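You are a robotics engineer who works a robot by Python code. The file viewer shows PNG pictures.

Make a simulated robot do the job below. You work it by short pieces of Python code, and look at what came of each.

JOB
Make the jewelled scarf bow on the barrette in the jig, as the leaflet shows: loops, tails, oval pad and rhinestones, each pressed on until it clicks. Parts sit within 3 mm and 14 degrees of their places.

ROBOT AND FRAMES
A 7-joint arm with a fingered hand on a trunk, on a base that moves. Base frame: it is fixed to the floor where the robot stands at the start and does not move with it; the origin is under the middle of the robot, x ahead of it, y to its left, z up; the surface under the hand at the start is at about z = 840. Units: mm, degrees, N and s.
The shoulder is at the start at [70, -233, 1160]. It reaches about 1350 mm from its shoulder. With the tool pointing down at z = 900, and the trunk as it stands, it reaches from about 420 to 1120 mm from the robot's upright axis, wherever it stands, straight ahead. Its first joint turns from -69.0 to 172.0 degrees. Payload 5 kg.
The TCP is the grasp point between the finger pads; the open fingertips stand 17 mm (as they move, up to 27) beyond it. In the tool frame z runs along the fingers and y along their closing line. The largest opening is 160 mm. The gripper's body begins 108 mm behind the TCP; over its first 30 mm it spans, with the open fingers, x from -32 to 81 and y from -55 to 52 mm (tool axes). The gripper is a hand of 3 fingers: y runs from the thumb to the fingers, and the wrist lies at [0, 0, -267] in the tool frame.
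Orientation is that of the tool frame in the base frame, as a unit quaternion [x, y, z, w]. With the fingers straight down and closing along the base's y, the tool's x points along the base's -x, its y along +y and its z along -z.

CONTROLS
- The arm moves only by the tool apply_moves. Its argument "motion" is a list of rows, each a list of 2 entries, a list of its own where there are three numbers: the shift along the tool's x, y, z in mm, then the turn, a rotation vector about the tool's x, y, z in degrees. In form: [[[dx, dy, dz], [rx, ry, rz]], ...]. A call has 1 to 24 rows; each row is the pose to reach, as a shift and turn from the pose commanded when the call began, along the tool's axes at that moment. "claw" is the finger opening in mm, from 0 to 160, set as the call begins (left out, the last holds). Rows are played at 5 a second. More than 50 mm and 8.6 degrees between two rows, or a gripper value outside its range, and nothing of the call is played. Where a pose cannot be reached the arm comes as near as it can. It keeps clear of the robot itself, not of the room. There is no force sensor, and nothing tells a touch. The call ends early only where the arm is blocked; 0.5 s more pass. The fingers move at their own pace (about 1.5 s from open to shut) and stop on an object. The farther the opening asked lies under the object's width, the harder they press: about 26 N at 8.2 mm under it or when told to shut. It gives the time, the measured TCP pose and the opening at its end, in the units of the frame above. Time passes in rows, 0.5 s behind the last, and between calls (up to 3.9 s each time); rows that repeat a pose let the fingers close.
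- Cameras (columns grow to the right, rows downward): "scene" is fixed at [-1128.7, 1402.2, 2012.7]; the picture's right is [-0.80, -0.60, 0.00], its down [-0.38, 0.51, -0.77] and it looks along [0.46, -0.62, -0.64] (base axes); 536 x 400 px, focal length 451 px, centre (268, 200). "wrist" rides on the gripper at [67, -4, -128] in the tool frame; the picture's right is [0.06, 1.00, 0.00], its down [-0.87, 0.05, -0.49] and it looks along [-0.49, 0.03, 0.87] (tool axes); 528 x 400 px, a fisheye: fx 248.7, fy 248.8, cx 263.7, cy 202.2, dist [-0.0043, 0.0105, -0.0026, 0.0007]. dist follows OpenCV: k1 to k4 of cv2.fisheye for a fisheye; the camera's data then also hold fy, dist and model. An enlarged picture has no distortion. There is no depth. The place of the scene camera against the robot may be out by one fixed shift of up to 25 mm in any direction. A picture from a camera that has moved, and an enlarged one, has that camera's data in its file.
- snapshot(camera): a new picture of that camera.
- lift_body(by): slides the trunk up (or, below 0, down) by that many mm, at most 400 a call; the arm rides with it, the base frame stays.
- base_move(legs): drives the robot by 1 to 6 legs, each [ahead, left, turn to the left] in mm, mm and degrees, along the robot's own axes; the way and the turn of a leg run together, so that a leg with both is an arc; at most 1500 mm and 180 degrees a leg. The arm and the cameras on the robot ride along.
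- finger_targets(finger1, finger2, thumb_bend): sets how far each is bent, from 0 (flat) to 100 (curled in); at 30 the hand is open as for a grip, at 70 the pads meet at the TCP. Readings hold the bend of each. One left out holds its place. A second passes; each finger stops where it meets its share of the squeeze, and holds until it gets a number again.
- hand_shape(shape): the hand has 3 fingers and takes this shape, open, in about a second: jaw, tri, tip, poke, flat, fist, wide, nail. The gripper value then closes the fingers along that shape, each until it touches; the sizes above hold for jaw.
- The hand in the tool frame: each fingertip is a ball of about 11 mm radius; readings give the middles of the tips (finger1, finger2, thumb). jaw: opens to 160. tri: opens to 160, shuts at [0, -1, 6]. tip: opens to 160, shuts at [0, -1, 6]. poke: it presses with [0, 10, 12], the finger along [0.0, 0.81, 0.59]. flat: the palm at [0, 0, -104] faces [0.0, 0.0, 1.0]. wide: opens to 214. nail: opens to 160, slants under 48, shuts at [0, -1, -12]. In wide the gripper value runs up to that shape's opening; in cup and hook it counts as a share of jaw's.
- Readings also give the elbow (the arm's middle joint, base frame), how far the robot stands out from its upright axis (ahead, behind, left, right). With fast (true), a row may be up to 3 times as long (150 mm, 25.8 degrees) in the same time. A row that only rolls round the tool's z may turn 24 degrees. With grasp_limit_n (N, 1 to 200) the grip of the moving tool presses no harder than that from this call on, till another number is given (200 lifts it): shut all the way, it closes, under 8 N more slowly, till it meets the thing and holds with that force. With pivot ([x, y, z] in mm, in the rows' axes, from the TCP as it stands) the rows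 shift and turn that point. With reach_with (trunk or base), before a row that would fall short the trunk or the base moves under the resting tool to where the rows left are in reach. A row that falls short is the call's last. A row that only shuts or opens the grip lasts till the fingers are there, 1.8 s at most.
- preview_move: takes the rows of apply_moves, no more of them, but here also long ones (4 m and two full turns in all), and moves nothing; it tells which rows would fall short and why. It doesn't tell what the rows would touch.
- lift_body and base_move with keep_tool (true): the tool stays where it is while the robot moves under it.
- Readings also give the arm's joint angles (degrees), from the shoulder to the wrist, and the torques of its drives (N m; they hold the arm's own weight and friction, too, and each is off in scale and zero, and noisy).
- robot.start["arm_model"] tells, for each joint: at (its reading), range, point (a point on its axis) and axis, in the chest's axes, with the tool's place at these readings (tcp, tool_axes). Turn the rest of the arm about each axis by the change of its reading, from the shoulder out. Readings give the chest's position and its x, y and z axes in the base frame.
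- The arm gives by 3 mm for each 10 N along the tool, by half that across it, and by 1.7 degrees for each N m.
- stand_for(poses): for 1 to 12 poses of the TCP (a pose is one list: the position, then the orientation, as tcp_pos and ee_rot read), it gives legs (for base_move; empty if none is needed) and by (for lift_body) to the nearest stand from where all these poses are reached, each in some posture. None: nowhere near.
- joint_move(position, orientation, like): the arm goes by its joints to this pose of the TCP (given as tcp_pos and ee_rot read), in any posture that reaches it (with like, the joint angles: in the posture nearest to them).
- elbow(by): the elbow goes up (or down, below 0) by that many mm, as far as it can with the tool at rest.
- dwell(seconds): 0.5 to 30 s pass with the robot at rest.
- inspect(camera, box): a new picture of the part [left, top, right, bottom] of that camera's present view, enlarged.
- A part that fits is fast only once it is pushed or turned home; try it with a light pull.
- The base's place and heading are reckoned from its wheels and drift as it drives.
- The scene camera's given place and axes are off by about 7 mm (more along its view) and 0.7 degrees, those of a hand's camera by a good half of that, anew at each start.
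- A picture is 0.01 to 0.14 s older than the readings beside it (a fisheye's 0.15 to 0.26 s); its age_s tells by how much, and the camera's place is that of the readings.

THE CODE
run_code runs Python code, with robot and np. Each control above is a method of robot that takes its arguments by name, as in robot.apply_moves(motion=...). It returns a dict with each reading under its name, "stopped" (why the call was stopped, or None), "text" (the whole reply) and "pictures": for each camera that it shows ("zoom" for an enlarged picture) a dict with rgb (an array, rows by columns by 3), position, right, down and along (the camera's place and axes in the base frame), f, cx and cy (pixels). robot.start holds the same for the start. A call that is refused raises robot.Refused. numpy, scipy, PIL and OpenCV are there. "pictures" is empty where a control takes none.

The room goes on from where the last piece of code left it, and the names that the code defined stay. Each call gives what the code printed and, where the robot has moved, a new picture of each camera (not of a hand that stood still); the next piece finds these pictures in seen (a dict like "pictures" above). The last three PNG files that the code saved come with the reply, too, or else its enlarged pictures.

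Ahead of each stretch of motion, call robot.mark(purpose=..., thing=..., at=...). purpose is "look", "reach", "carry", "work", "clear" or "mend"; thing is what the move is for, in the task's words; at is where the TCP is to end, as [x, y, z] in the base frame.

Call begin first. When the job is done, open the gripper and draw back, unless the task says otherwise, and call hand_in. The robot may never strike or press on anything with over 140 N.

Request:
begin()

```text
The code runs in /workdir/runs/start0.
time: 0.0
tcp_pos: [467.6, 354.7, 1134.6]
ee_rot: [0.0, 1.0, 0.0, -0.001]
gripper_width: 159.8
shape: jaw
bend: [30.0, 30.0, 30.0]
fingertips: [[14.6, 90.6, 7.0], [-15.4, 89.5, 6.7], [-0.2, -92.5, 4.7]]
joint angles: [127.9, -12.1, -84.5, 93.5, -83.7, 36.4, 109.5]
joint torques: [35.69, 14.09, 14.42, -10.56, -0.11, -0.11, 0.06]
elbow: [493.7, -80.3, 1494.8]
trunk travel left (down, up): [-550.0, 390.0]
robot x, y, heading: [-0.2, -2.7, -0.2]
stands out: [596.0, 280.0, 459.0, 315.0]
chest position: [3.7, -0.9, 1160.2]
chest axes: [[1.0, 0.0, -0.0037], [0.0, 1.0, 0.0], [0.0037, 0.0, 1.0]]
at 0 s; pictures: scene, wrist
```

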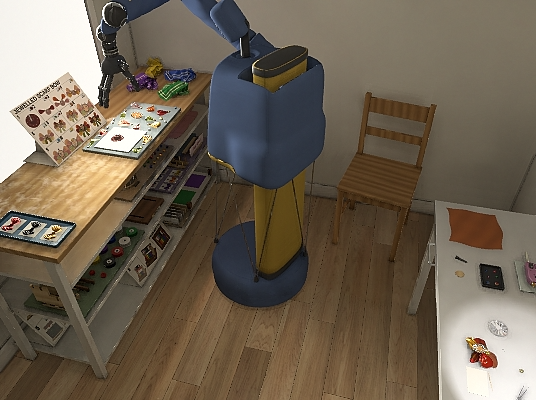

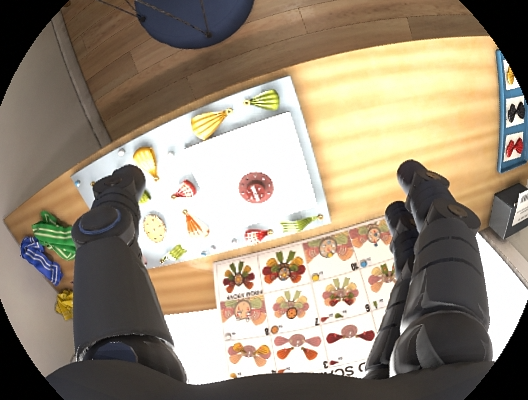

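```python
print(robot.start.keys())
print(robot.start['text'])
print(robot.start['arm_model'])
for k,p in robot.start['pictures'].items():
    print(k,{a:(b if a!='rgb' else b.shape) for a,b in p.items()})
r=robot.inspect(camera='scene',box=[5,65,115,170])
r=robot.inspect(camera='scene',box=[80,90,190,170])
r=robot.inspect(camera='wrist',box=[205,205,405,385])
```

```text
dict_keys(['stopped', 'text', 'time', 'tcp_pos', 'ee_rot', 'gripper_width', 'shape', 'bend', 'fingertips', 'joint angles', 'joint torques', 'elbow', 'trunk travel left (down, up)', 'robot x, y, heading', 'stands out', 'chest position', 'chest axes', 'pictures', 'arm_model'])
time: 0.0
tcp_pos: [467.6, 354.7, 1134.6]
ee_rot: [0.0, 1.0, 0.0, -0.001]
gripper_width: 159.8
shape: jaw
bend: [30.0, 30.0, 30.0]
fingertips: [[14.6, 90.6, 7.0], [-15.4, 89.5, 6.7], [-0.2, -92.5, 4.7]]
joint angles: [127.9, -12.1, -84.5, 93.5, -83.7, 36.4, 109.5]
joint torques: [35.69, 14.09, 14.42, -10.56, -0.11, -0.11, 0.06]
elbow: [493.7, -80.3, 1494.8]
trunk travel left (down, up): [-550.0, 390.0]
robot x, y, heading: [-0.2, -2.7, -0.2]
stands out: [596.0, 280.0, 459.0, 315.0]
chest position: [3.7, -0.9, 1160.2]
chest axes: [[1.0, 0.0, -0.0037], [0.0, 1.0, 0.0], [0.0037, 0.0, 1.0]]
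{'at': [127.87, -12.09, -84.51, 93.51, -83.69, 36.45, 109.5], 'range': [[-66.0, 170.0], [-23.0, 147.0], [-147.0, 147.0], [2.0, 144.0], [-84.0, 84.0], [-115.0, 115.0], [-172.0, 172.0]], 'point': [[65.7, -145.3, 0.8], [65.7, -233.2, 0.8], [195.4, -197.9, 102.4], [489.5, -78.9, 337.5], [403.5, 337.9, 321.8], [456.7, 356.6, 246.3], [457.1, 356.6, 191.3]], 'axis': [[0.0, -1.0, 0.0], [0.6168, 0.0, -0.7871], [0.7696, 0.2095, 0.6032], [-0.5983, -0.0935, 0.7958], [0.7545, 0.2687, 0.5988], [-0.334, 0.9426, -0.0022], [0.0062, -0.0001, -1.0]], 'slides': [False, False, False, False, False, False, False], 'tcp': [458.4, 356.6, -20.4], 'tool_axes': [[-1.0, -0.0001, -0.0062], [-0.0001, 1.0, -0.0001], [0.0062, -0.0001, -1.0]]}
scene {'position': array([-1128.7,  1402.2,  2012.7]), 'right': array([-0.7991, -0.6012,  0.    ]), 'down': array([-0.3825,  0.5084, -0.7715]), 'along': array([ 0.4639, -0.6165, -0.6362]), 'f': 451.1, 'cx': 268.0, 'cy': 200.0, 'age_s': 0.025, 'rgb': (400, 536, 3)}
wrist {'position': array([ 399.3,  352.4, 1262.7]), 'right': array([-6.240e-02,  9.981e-01,  4.000e-04]), 'down': array([0.8696, 0.0542, 0.4908]), 'along': array([ 0.4898,  0.031 , -0.8712]), 'f': 248.7, 'cx': 263.7, 'cy': 202.2, 'fy': 248.8, 'dist': array([-0.0043,  0.0105, -0.0026,  0.0007]), 'model': 'fisheye', 'age_s': 0.17, 'rgb': (400, 528, 3)}
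at 0 s; pictures: 002_zoom.png, 003_zoom.png, 004_zoom.png
```

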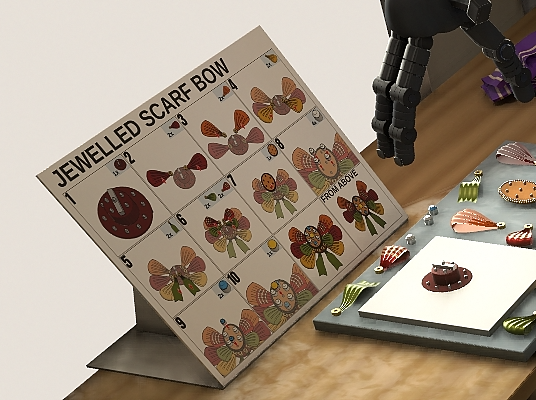

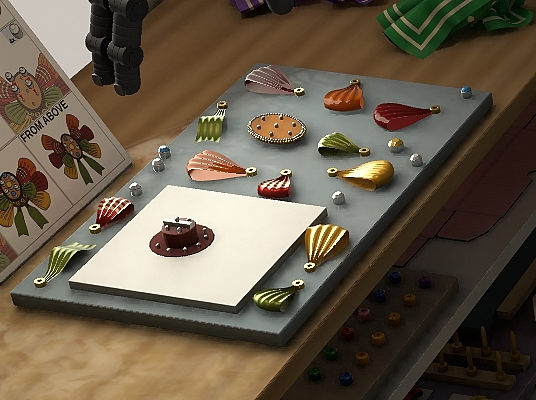

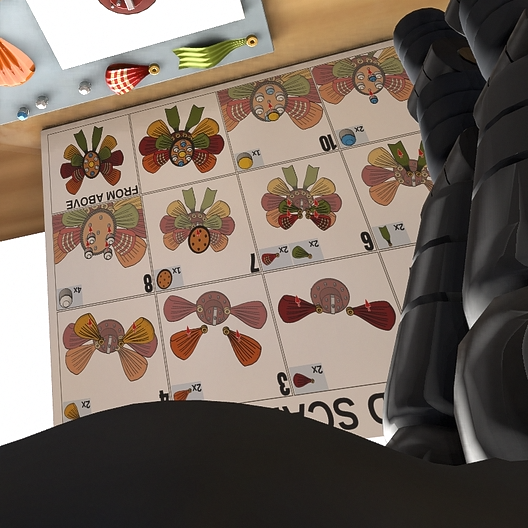

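```python
from PIL import Image
import cv2
def zoom(cam,box,name=None,rot=False,scale=1):
    r=robot.inspect(camera=cam,box=box)
    p=r['pictures']['zoom']
    if name:
        im=p['rgb']
        if rot: im=im[::-1,::-1]
        im=Image.fromarray(np.ascontiguousarray(im))
        if scale!=1: im=im.resize((int(im.width*scale),int(im.height*scale)),Image.LANCZOS)
        im.save(name)
    return p
p=zoom('wrist',[215,255,305,345],'a.png',True,2)
print({a:(b if a!='rgb' else b.shape) for a,b in p.items()})
p=zoom('wrist',[295,220,385,310],'b.png',True,2)
p=zoom('wrist',[220,300,310,390],'c.png',True,2)
```

```text
{'position': array([ 399.3,  352.4, 1262.7]), 'right': array([-6.240e-02,  9.981e-01,  4.000e-04]), 'down': array([0.8696, 0.0542, 0.4908]), 'along': array([ 0.4898,  0.031 , -0.8712]), 'f': 1196.2, 'cx': 284.7, 'cy': -258.0, 'age_s': 0.17, 'rgb': (528, 528, 3)}
at 0 s; pictures: a.png, b.png, c.png
```

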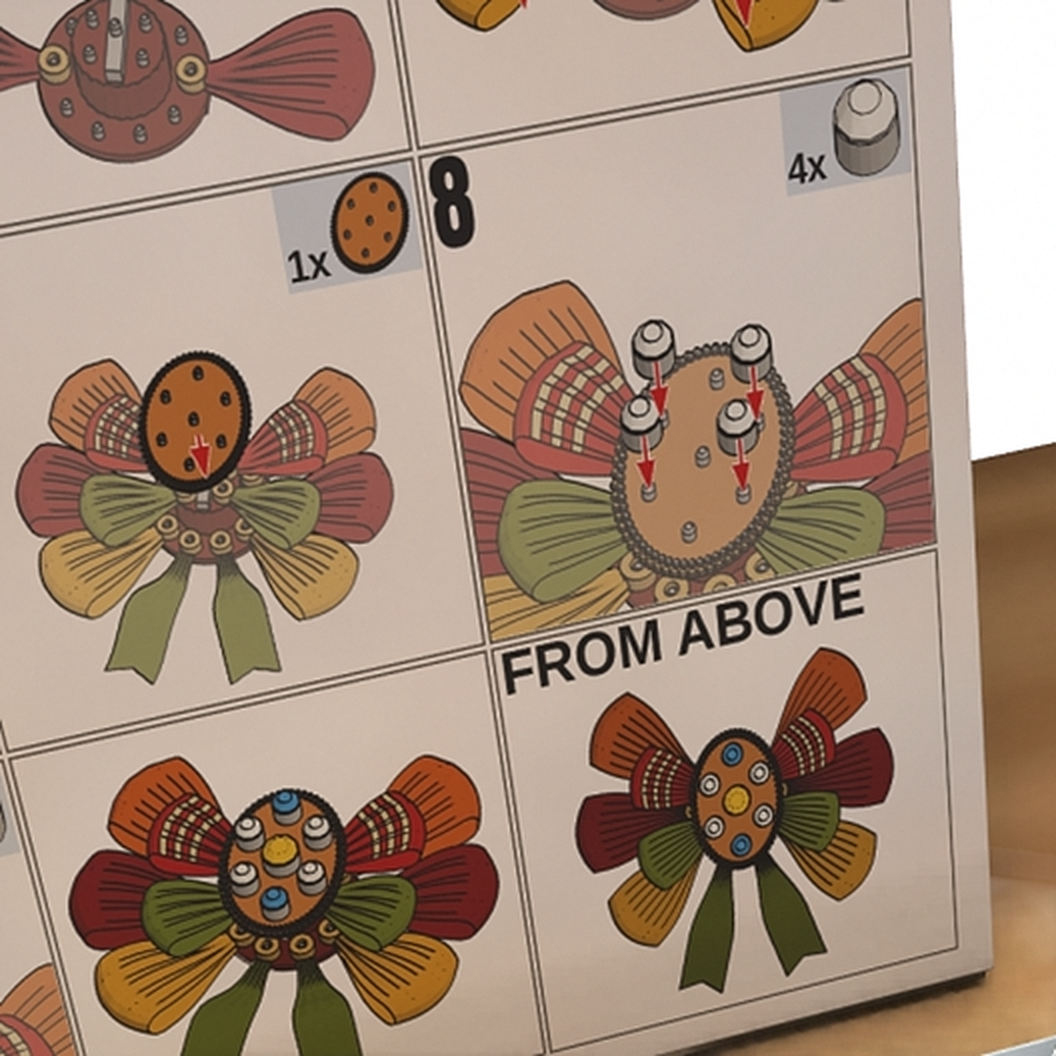

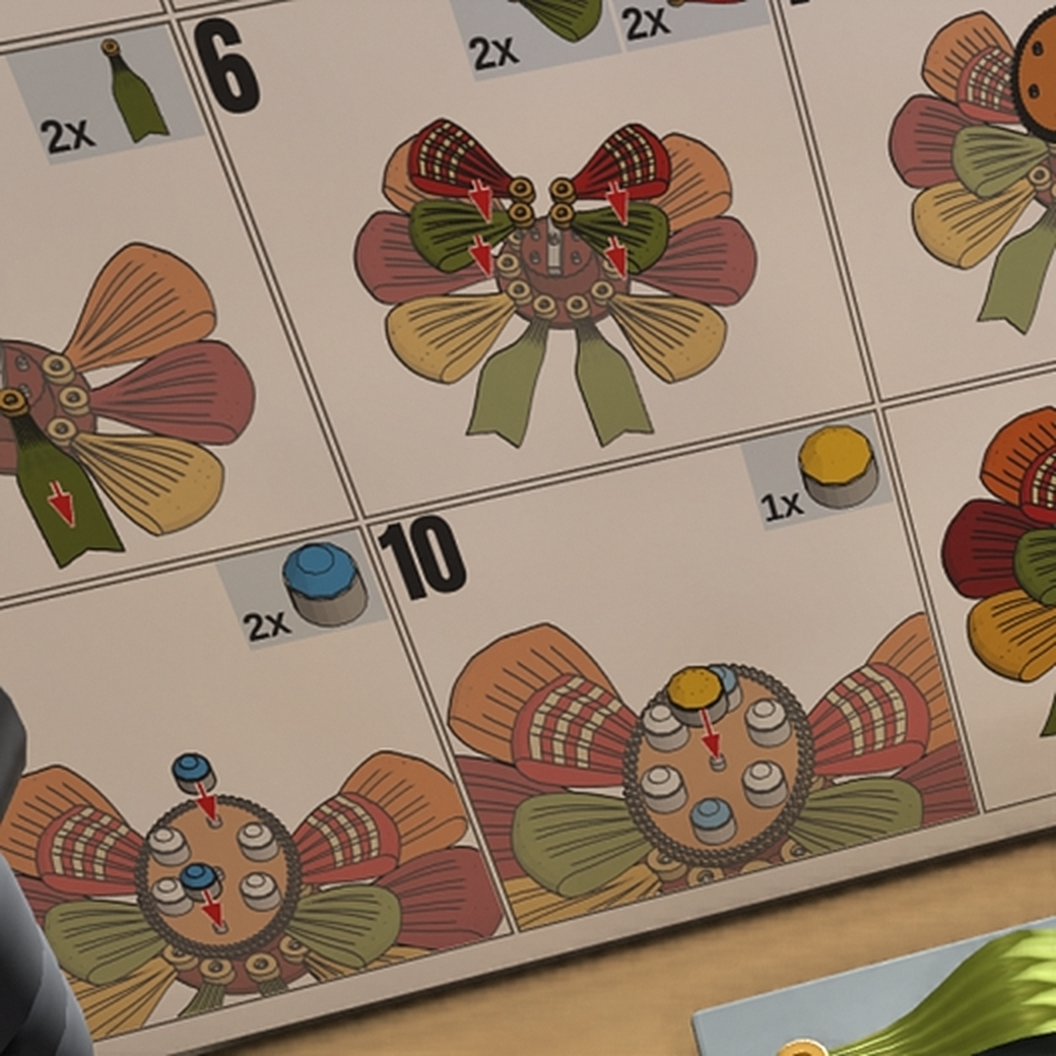

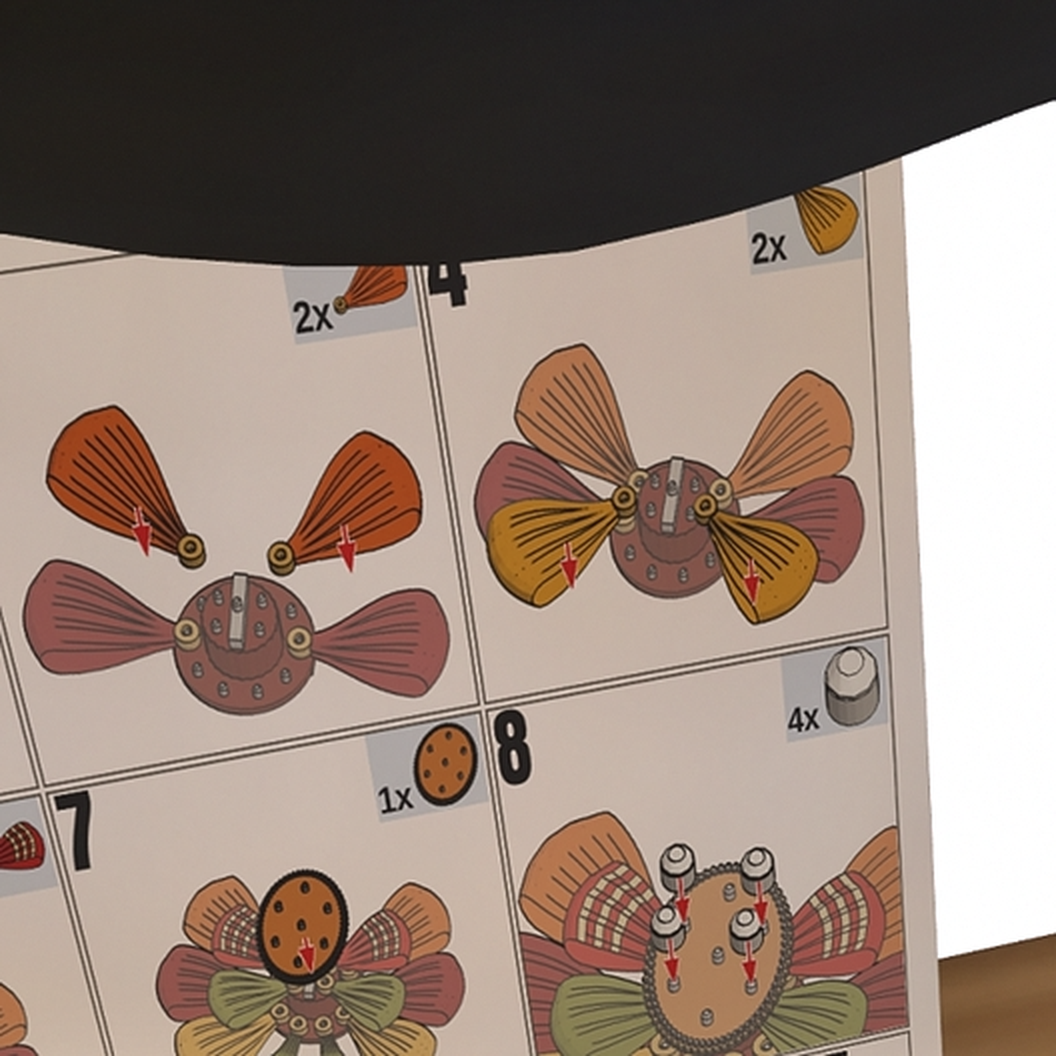

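```python
p=zoom('wrist',[300,270,390,360],'a.png',True,2)
p=zoom('wrist',[220,150,292,222],'b.png',True,2)
p=zoom('scene',[8,70,108,170],'c.png',False,2)
```

```text
at 0 s; pictures: a.png, b.png, c.png
```

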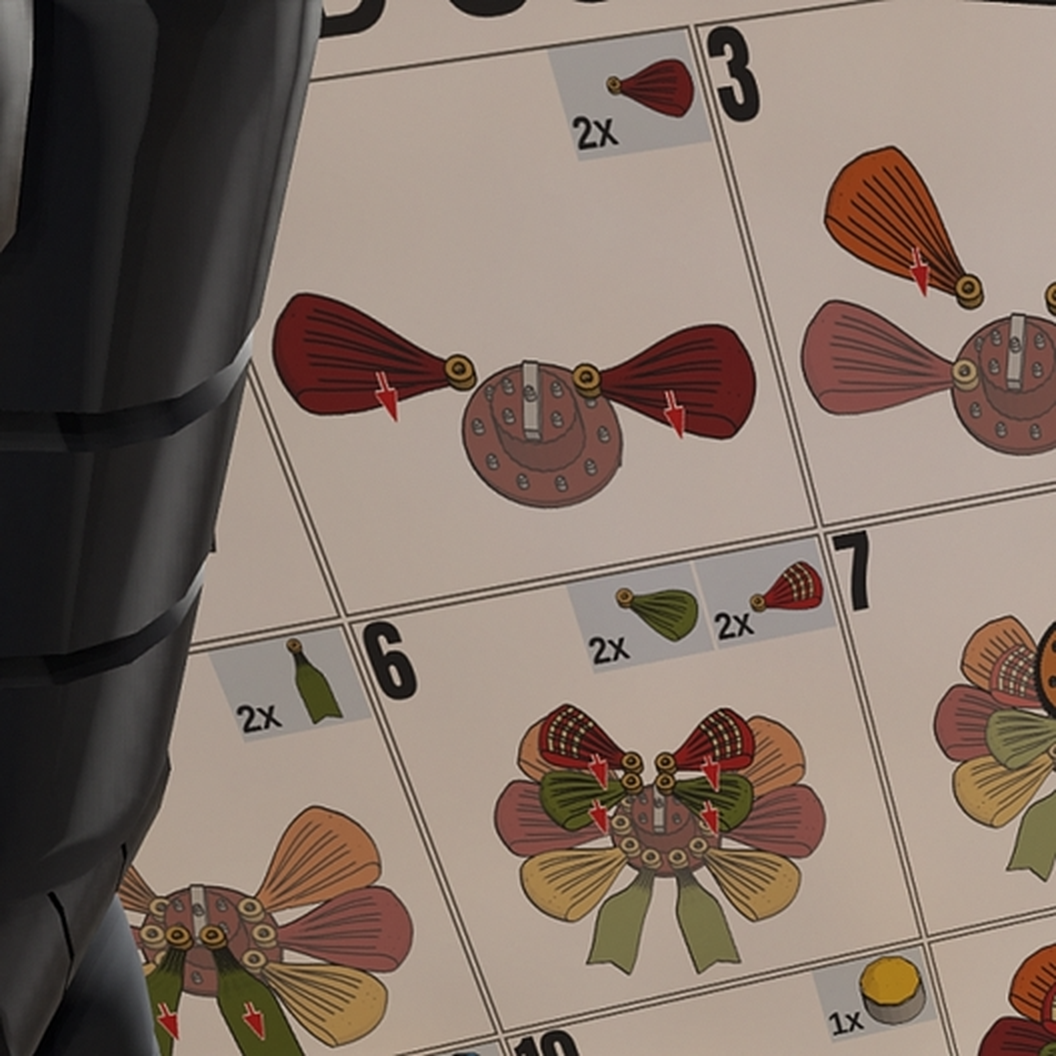

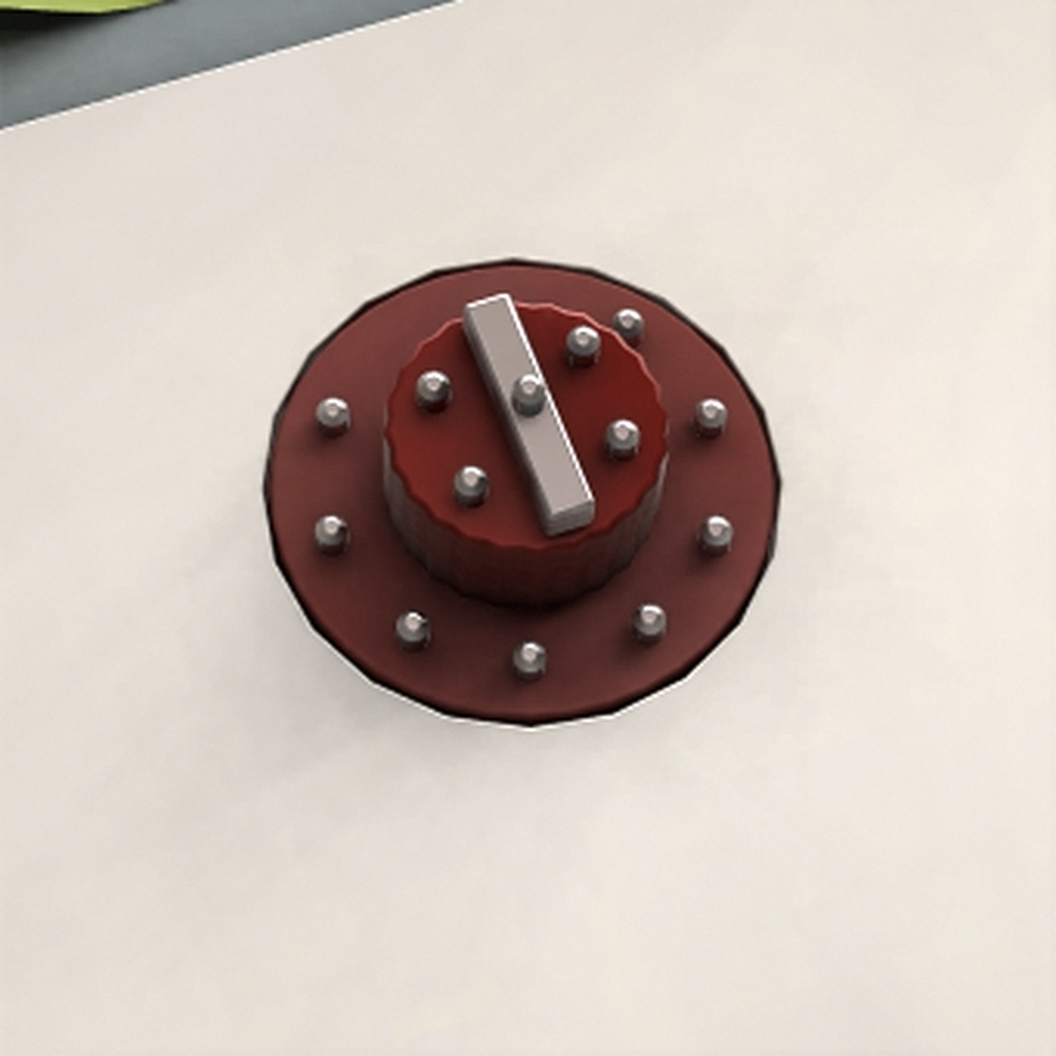

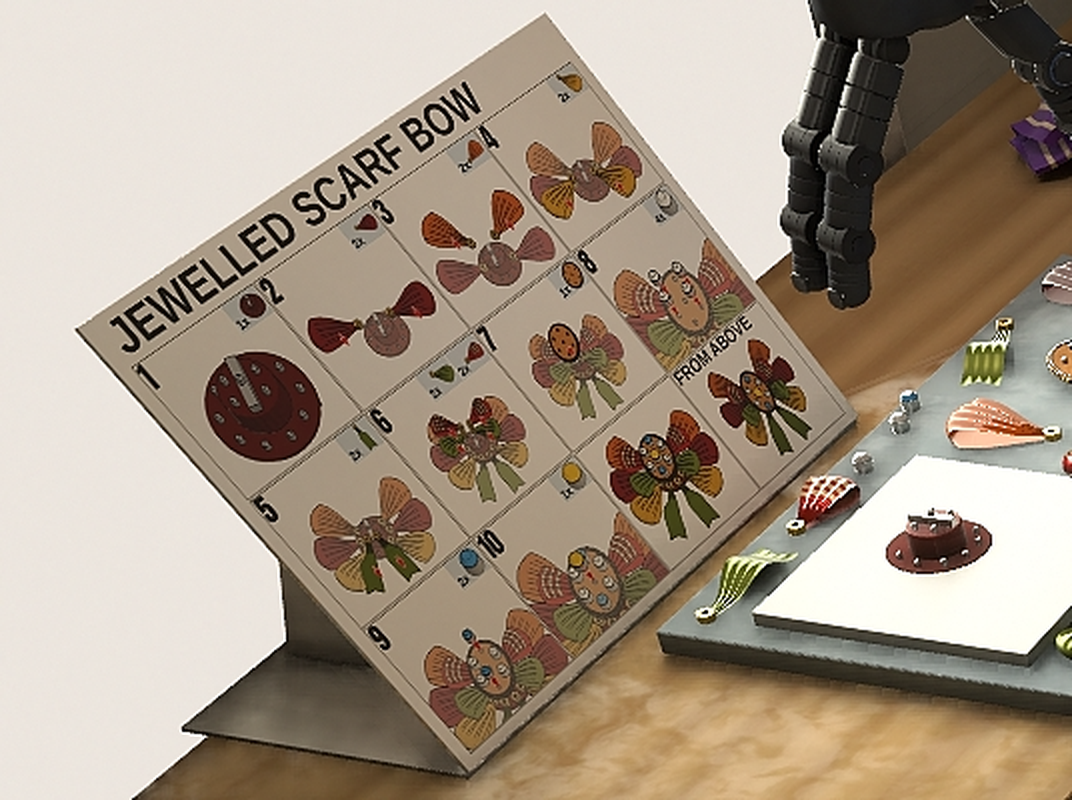

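```python
V0={}
V0['hub']=zoom('wrist',[232,164,280,212])
V0['A']=zoom('wrist',[185,70,300,160],'a.png',False,2)
V0['B']=zoom('wrist',[115,135,225,245],'b.png',False,2)
V0['C']=zoom('wrist',[225,180,335,260],'c.png',False,2)
```

```text
at 0 s; pictures: a.png, b.png, c.png
```

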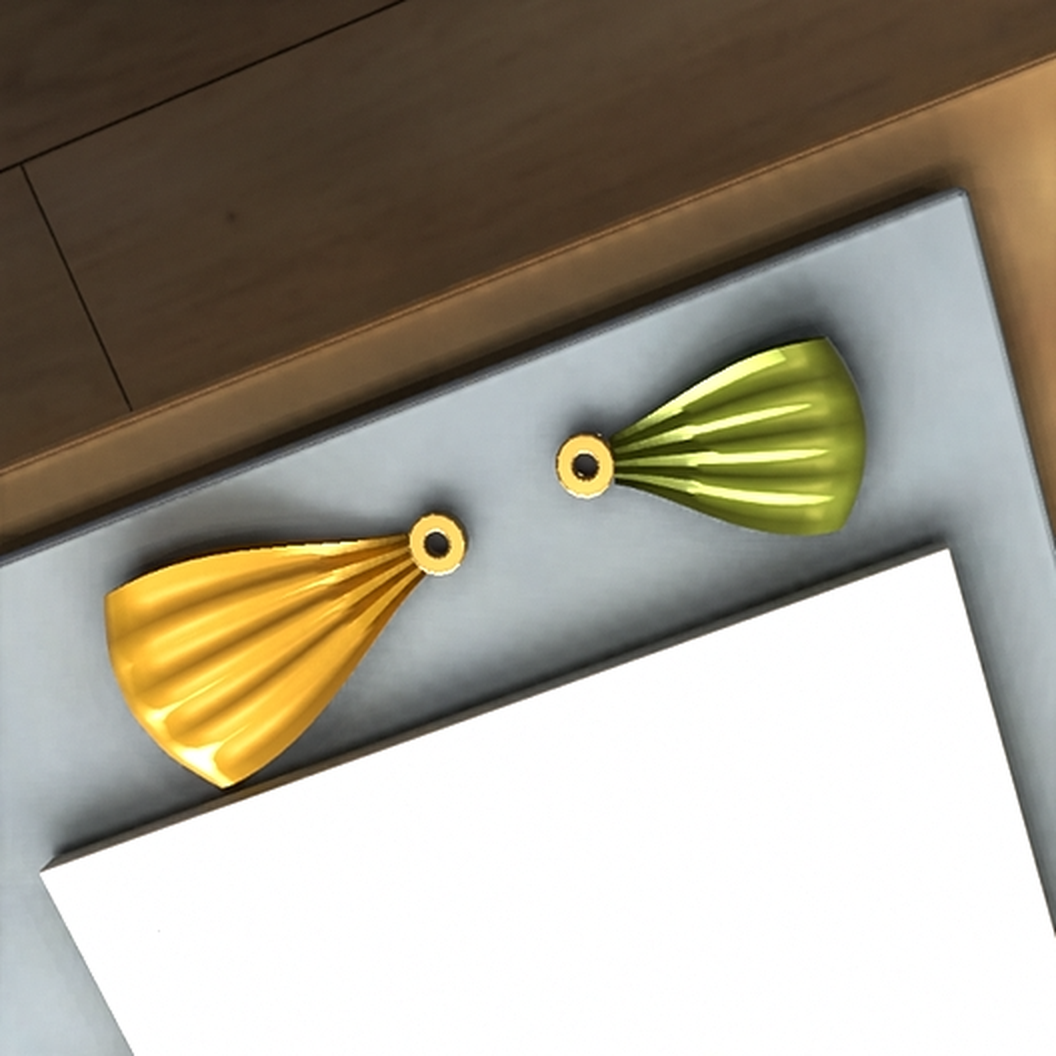

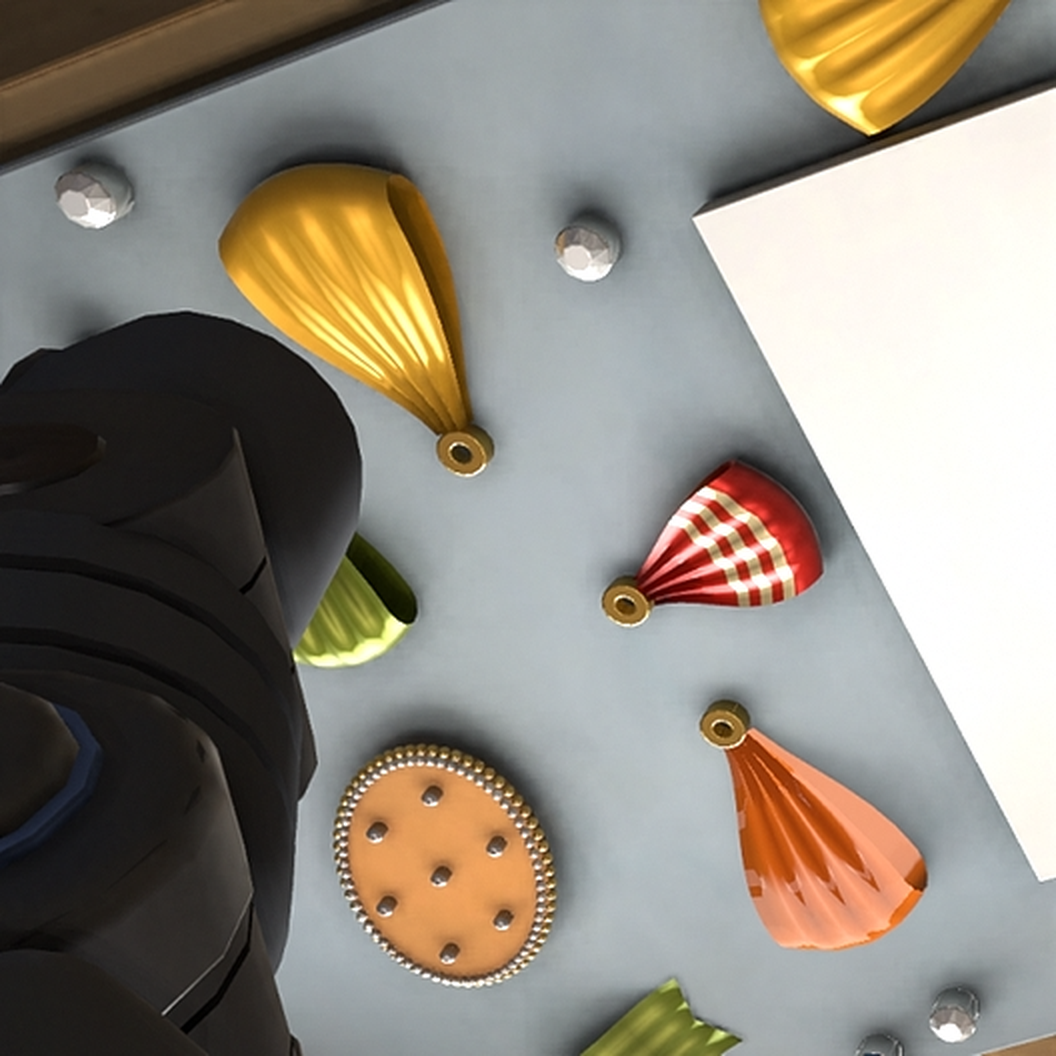

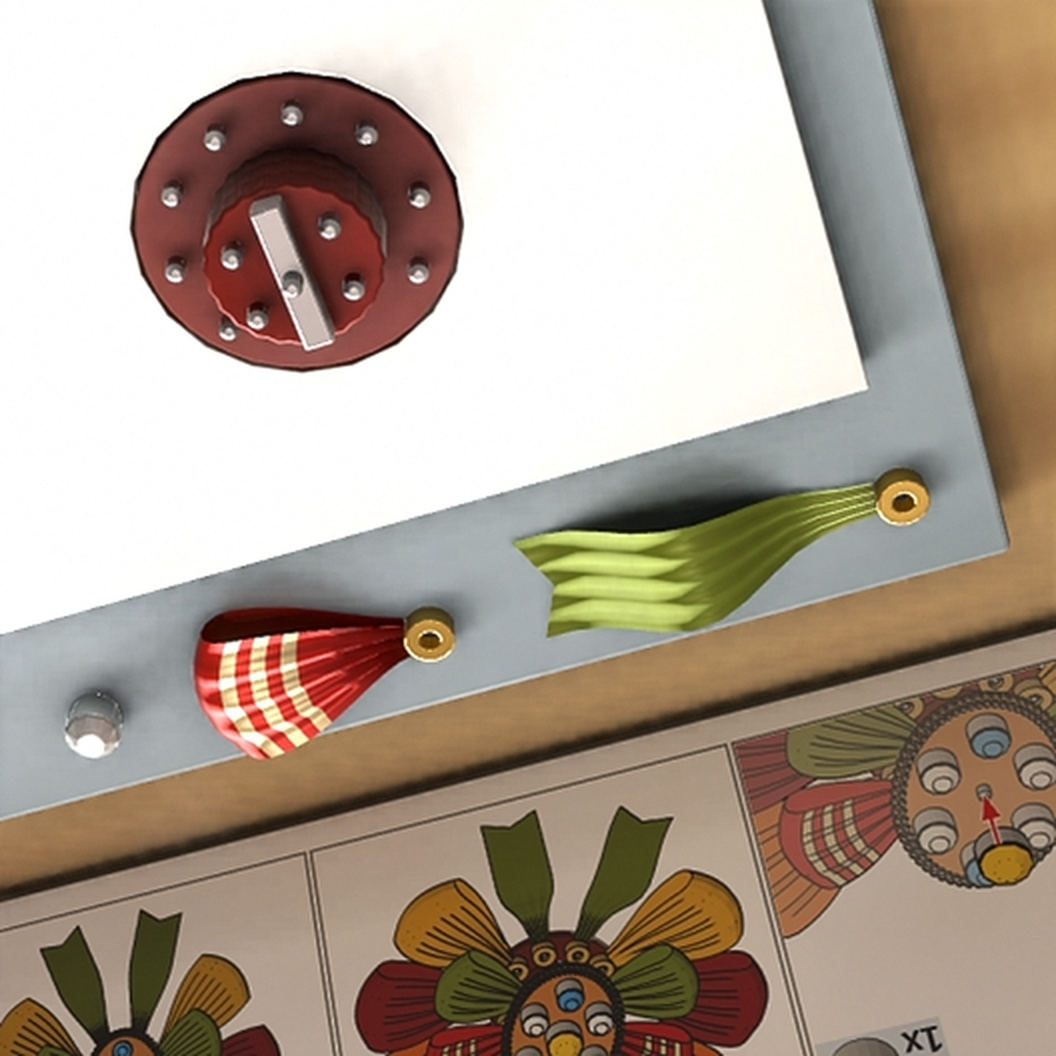

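```python
from scipy.spatial.transform import Rotation as Rot
def camR(p): return np.array([p['right'],p['down'],p['along']]).T
def ray(p,uv):
    uv=np.array(uv,float)
    if p.get('model')=='fisheye':
        K=np.array([[p['f'],0,p['cx']],[0,p['fy'],p['cy']],[0,0,1]])
        n=cv2.fisheye.undistortPoints(uv.reshape(1,1,2),K,np.array(p['dist']).reshape(4,1)).ravel()
    else: n=np.array([(uv[0]-p['cx'])/p['f'],(uv[1]-p['cy'])/p['f']])
    d=camR(p)@np.array([n[0],n[1],1.]); return d/np.linalg.norm(d)
def proj(p,X):
    X=np.atleast_2d(np.array(X,float)); c=(X-p['position'])@camR(p)
    if p.get('model')=='fisheye':
        r=np.hypot(c[:,0],c[:,1]); th=np.arctan2(r,c[:,2]); k=p['dist']
        td=th*(1+k[0]*th**2+k[1]*th**4+k[2]*th**6+k[3]*th**8)
        s=td/np.maximum(r,1e-9)
        return np.c_[p['f']*c[:,0]*s+p['cx'],p['fy']*c[:,1]*s+p['cy']]
    return np.c_[p['f']*c[:,0]/c[:,2]+p['cx'],p['f']*c[:,1]/c[:,2]+p['cy']]
def onz(p,uv,z):
    d=ray(p,uv); return p['position']+d*(z-p['position'][2])/d[2]
def tri(obs):
    A=np.zeros((3,3));b=np.zeros(3)
    for p,uv in obs:
        d=ray(p,uv);M=np.eye(3)-np.outer(d,d);A+=M;b+=M@p['position']
    X=np.linalg.solve(A,b)
    return X,[float(np.linalg.norm(np.cross(ray(p,uv),X-p['position']))) for p,uv in obs]
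W0=robot.start['pictures']['wrist'];S0=robot.start['pictures']['scene']
S1=zoom('scene',[80,90,190,170],'b.png',False,2)
def topview(p,z,xr,yr,s):
    xs=np.arange(xr[1],xr[0],-1/s);ys=np.arange(yr[1],yr[0],-1/s)
    Xg,Yg=np.meshgrid(xs,ys,indexing='ij')
    uv=proj(p,np.c_[Xg.ravel(),Yg.ravel(),np.full(Xg.size,z)]).reshape(*Xg.shape,2).astype(np.float32)
    return cv2.remap(p['rgb'],uv[...,0],uv[...,1],cv2.INTER_CUBIC)
def grid(im,xr,yr,s,step=50):
    im=im.copy()
    for x in np.arange(np.ceil(xr[0]/step)*step,xr[1],step):
        v=int((xr[1]-x)*s);cv2.line(im,(0,v),(im.shape[1],v),(0,255,255),1);cv2.putText(im,'%d'%x,(2,v-2),0,0.45,(255,0,0),1)
    for y in np.arange(np.ceil(yr[0]/step)*step,yr[1],step):
        u=int((yr[1]-y)*s);cv2.line(im,(u,0),(u,im.shape[0]),(0,255,255),1);cv2.putText(im,'%d'%y,(u+2,12),0,0.45,(255,0,0),1)
    return im
xr=(350,900);yr=(-150,600)
Image.fromarray(grid(topview(W0,850,xr,yr,1.5),xr,yr,1.5)).save('a.png')
Image.fromarray(grid(topview(S1,850,xr,yr,1.5),xr,yr,1.5)).save('c.png')
print(tri([(V0['C'],(292/2,283/2)),(S1,(178,220))]))
print(tri([(V0['A'],(962/2,190/2)),(S1,(281,339))]))
print(tri([(V0['C'],(1007/2,547/2)),(S1,(11,293))]))
```

```text
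(array([593.97501806, 344.31866074, 876.02793767]), [9.915593062947055, 9.915593062947137])
(array([393.36044579, 389.90823084, 837.85720927]), [7.063923796164529, 7.063923796164357])
(array([658.27198929, 500.2528579 , 850.80350316]), [11.456697467782833, 11.45669746778303])
at 0 s; pictures: b.png, a.png, c.png
```

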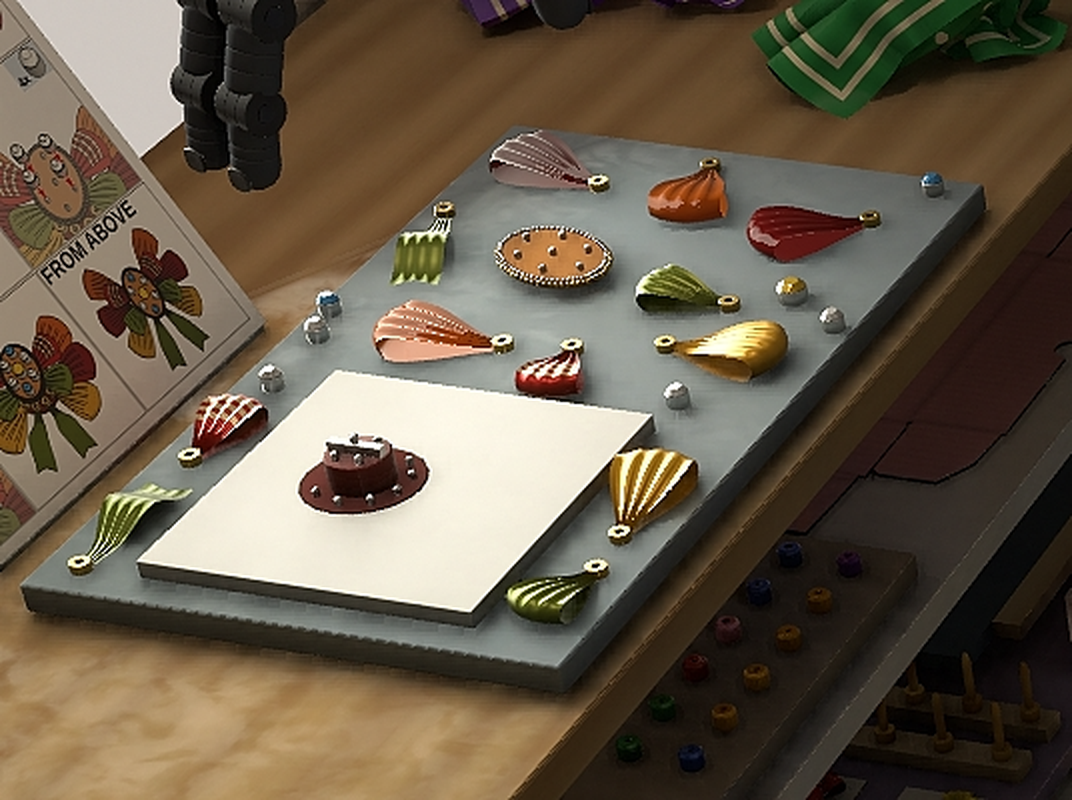

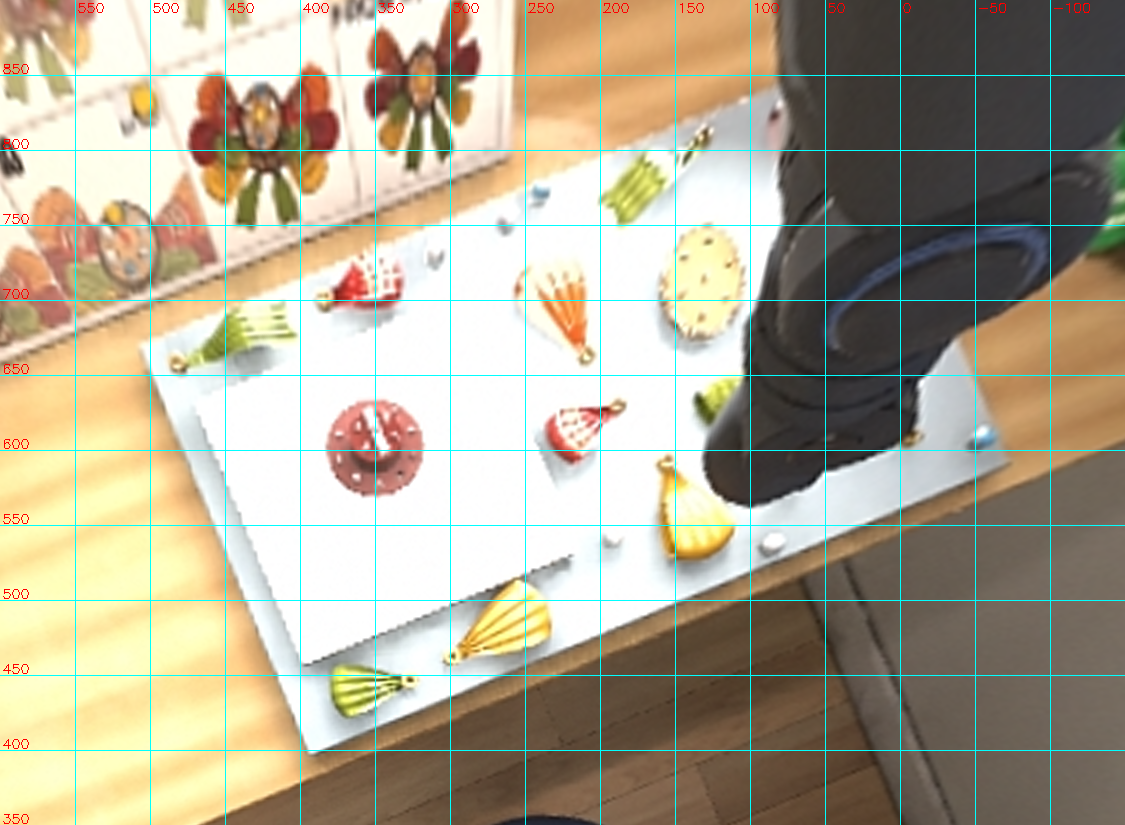

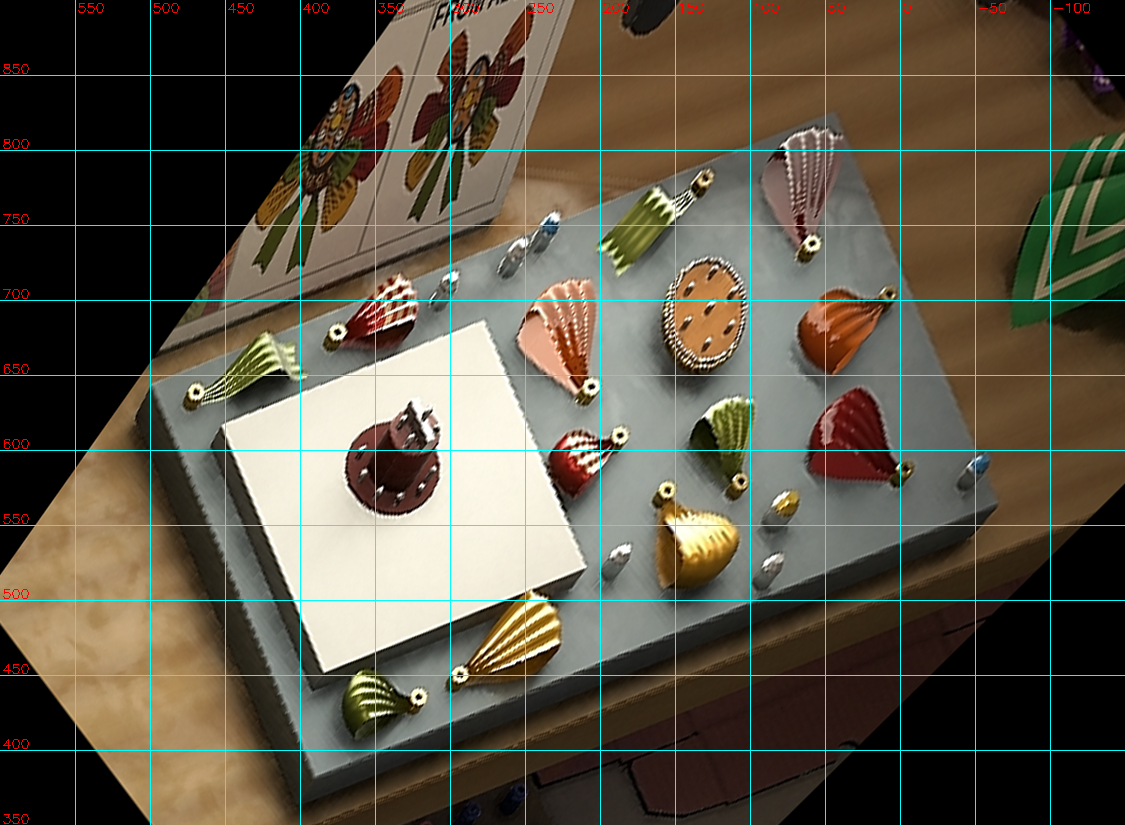

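```python
L0=zoom('wrist',[205,205,405,385])
La=zoom('wrist',[210,250,270,310],'b.png',True,2)
Lb=zoom('wrist',[255,240,315,300])
im=Image.fromarray(L0['rgb']).resize((1056,1056),Image.LANCZOS);im.save('a.png')
```

```text
at 0 s; pictures: b.png, a.png
```

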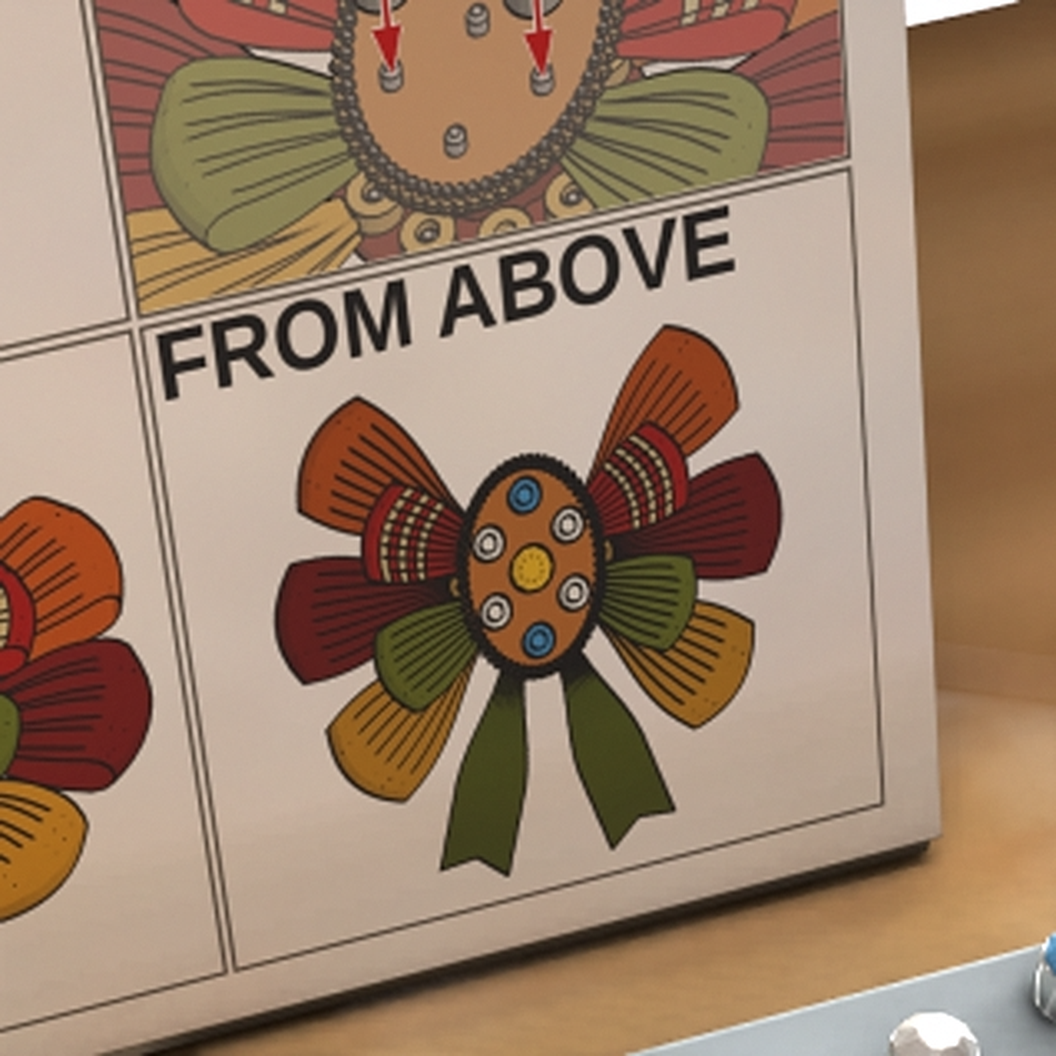

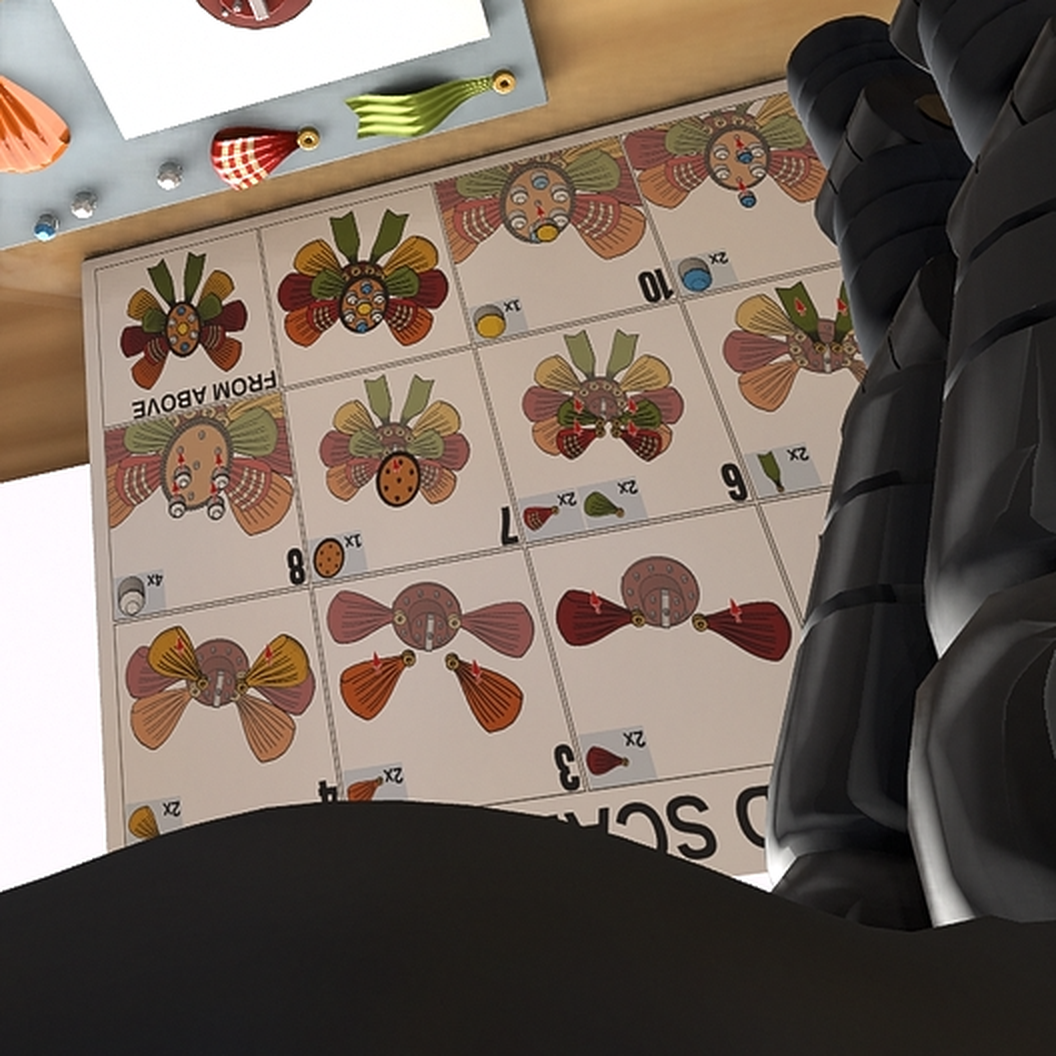

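```python
def ln(p,a,b,s=2): 
    n=np.cross(ray(p,np.array(a)/s),ray(p,np.array(b)/s));return n/np.linalg.norm(n)
h=np.cross(ln(L0,(95,268),(622,135)),ln(L0,(115,626),(757,504)));h/=np.linalg.norm(h)
v=np.cross(ln(L0,(95,268),(127,840)),ln(L0,(622,135),(757,504)));v/=np.linalg.norm(v)
if h[1]>0:h=-h
if v[2]<0:v=-v
print(h,v,h@v)
nrm=np.cross(h,v);nrm/=np.linalg.norm(nrm); v2=np.cross(nrm,h)
corner=onz(L0,(82/2,258/2),846);print(corner)
def leaf(p,u0,u1,w0,w1,s):
    us=np.arange(u0,u1,1/s);ws=np.arange(w1,w0,-1/s)
    U,Wv=np.meshgrid(us,ws)
    X=corner+U.ravel()[:,None]*h+Wv.ravel()[:,None]*v2
    uv=proj(p,X).reshape(*U.shape,2).astype(np.float32)
    return cv2.remap(p['rgb'],uv[...,0],uv[...,1],cv2.INTER_CUBIC)
Image.fromarray(leaf(La,-115,0,0,115,9)).save('a.png')
Image.fromarray(leaf(L0,-420,0,0,340,2.8)).save('b.png')
```

```text
[ 0.36921895 -0.92934133  0.00143358] [0.48461104 0.18402127 0.85515397] 0.009134929299606067
[798.98369618 260.24125944 846.        ]
at 0 s; pictures: a.png, b.png
```

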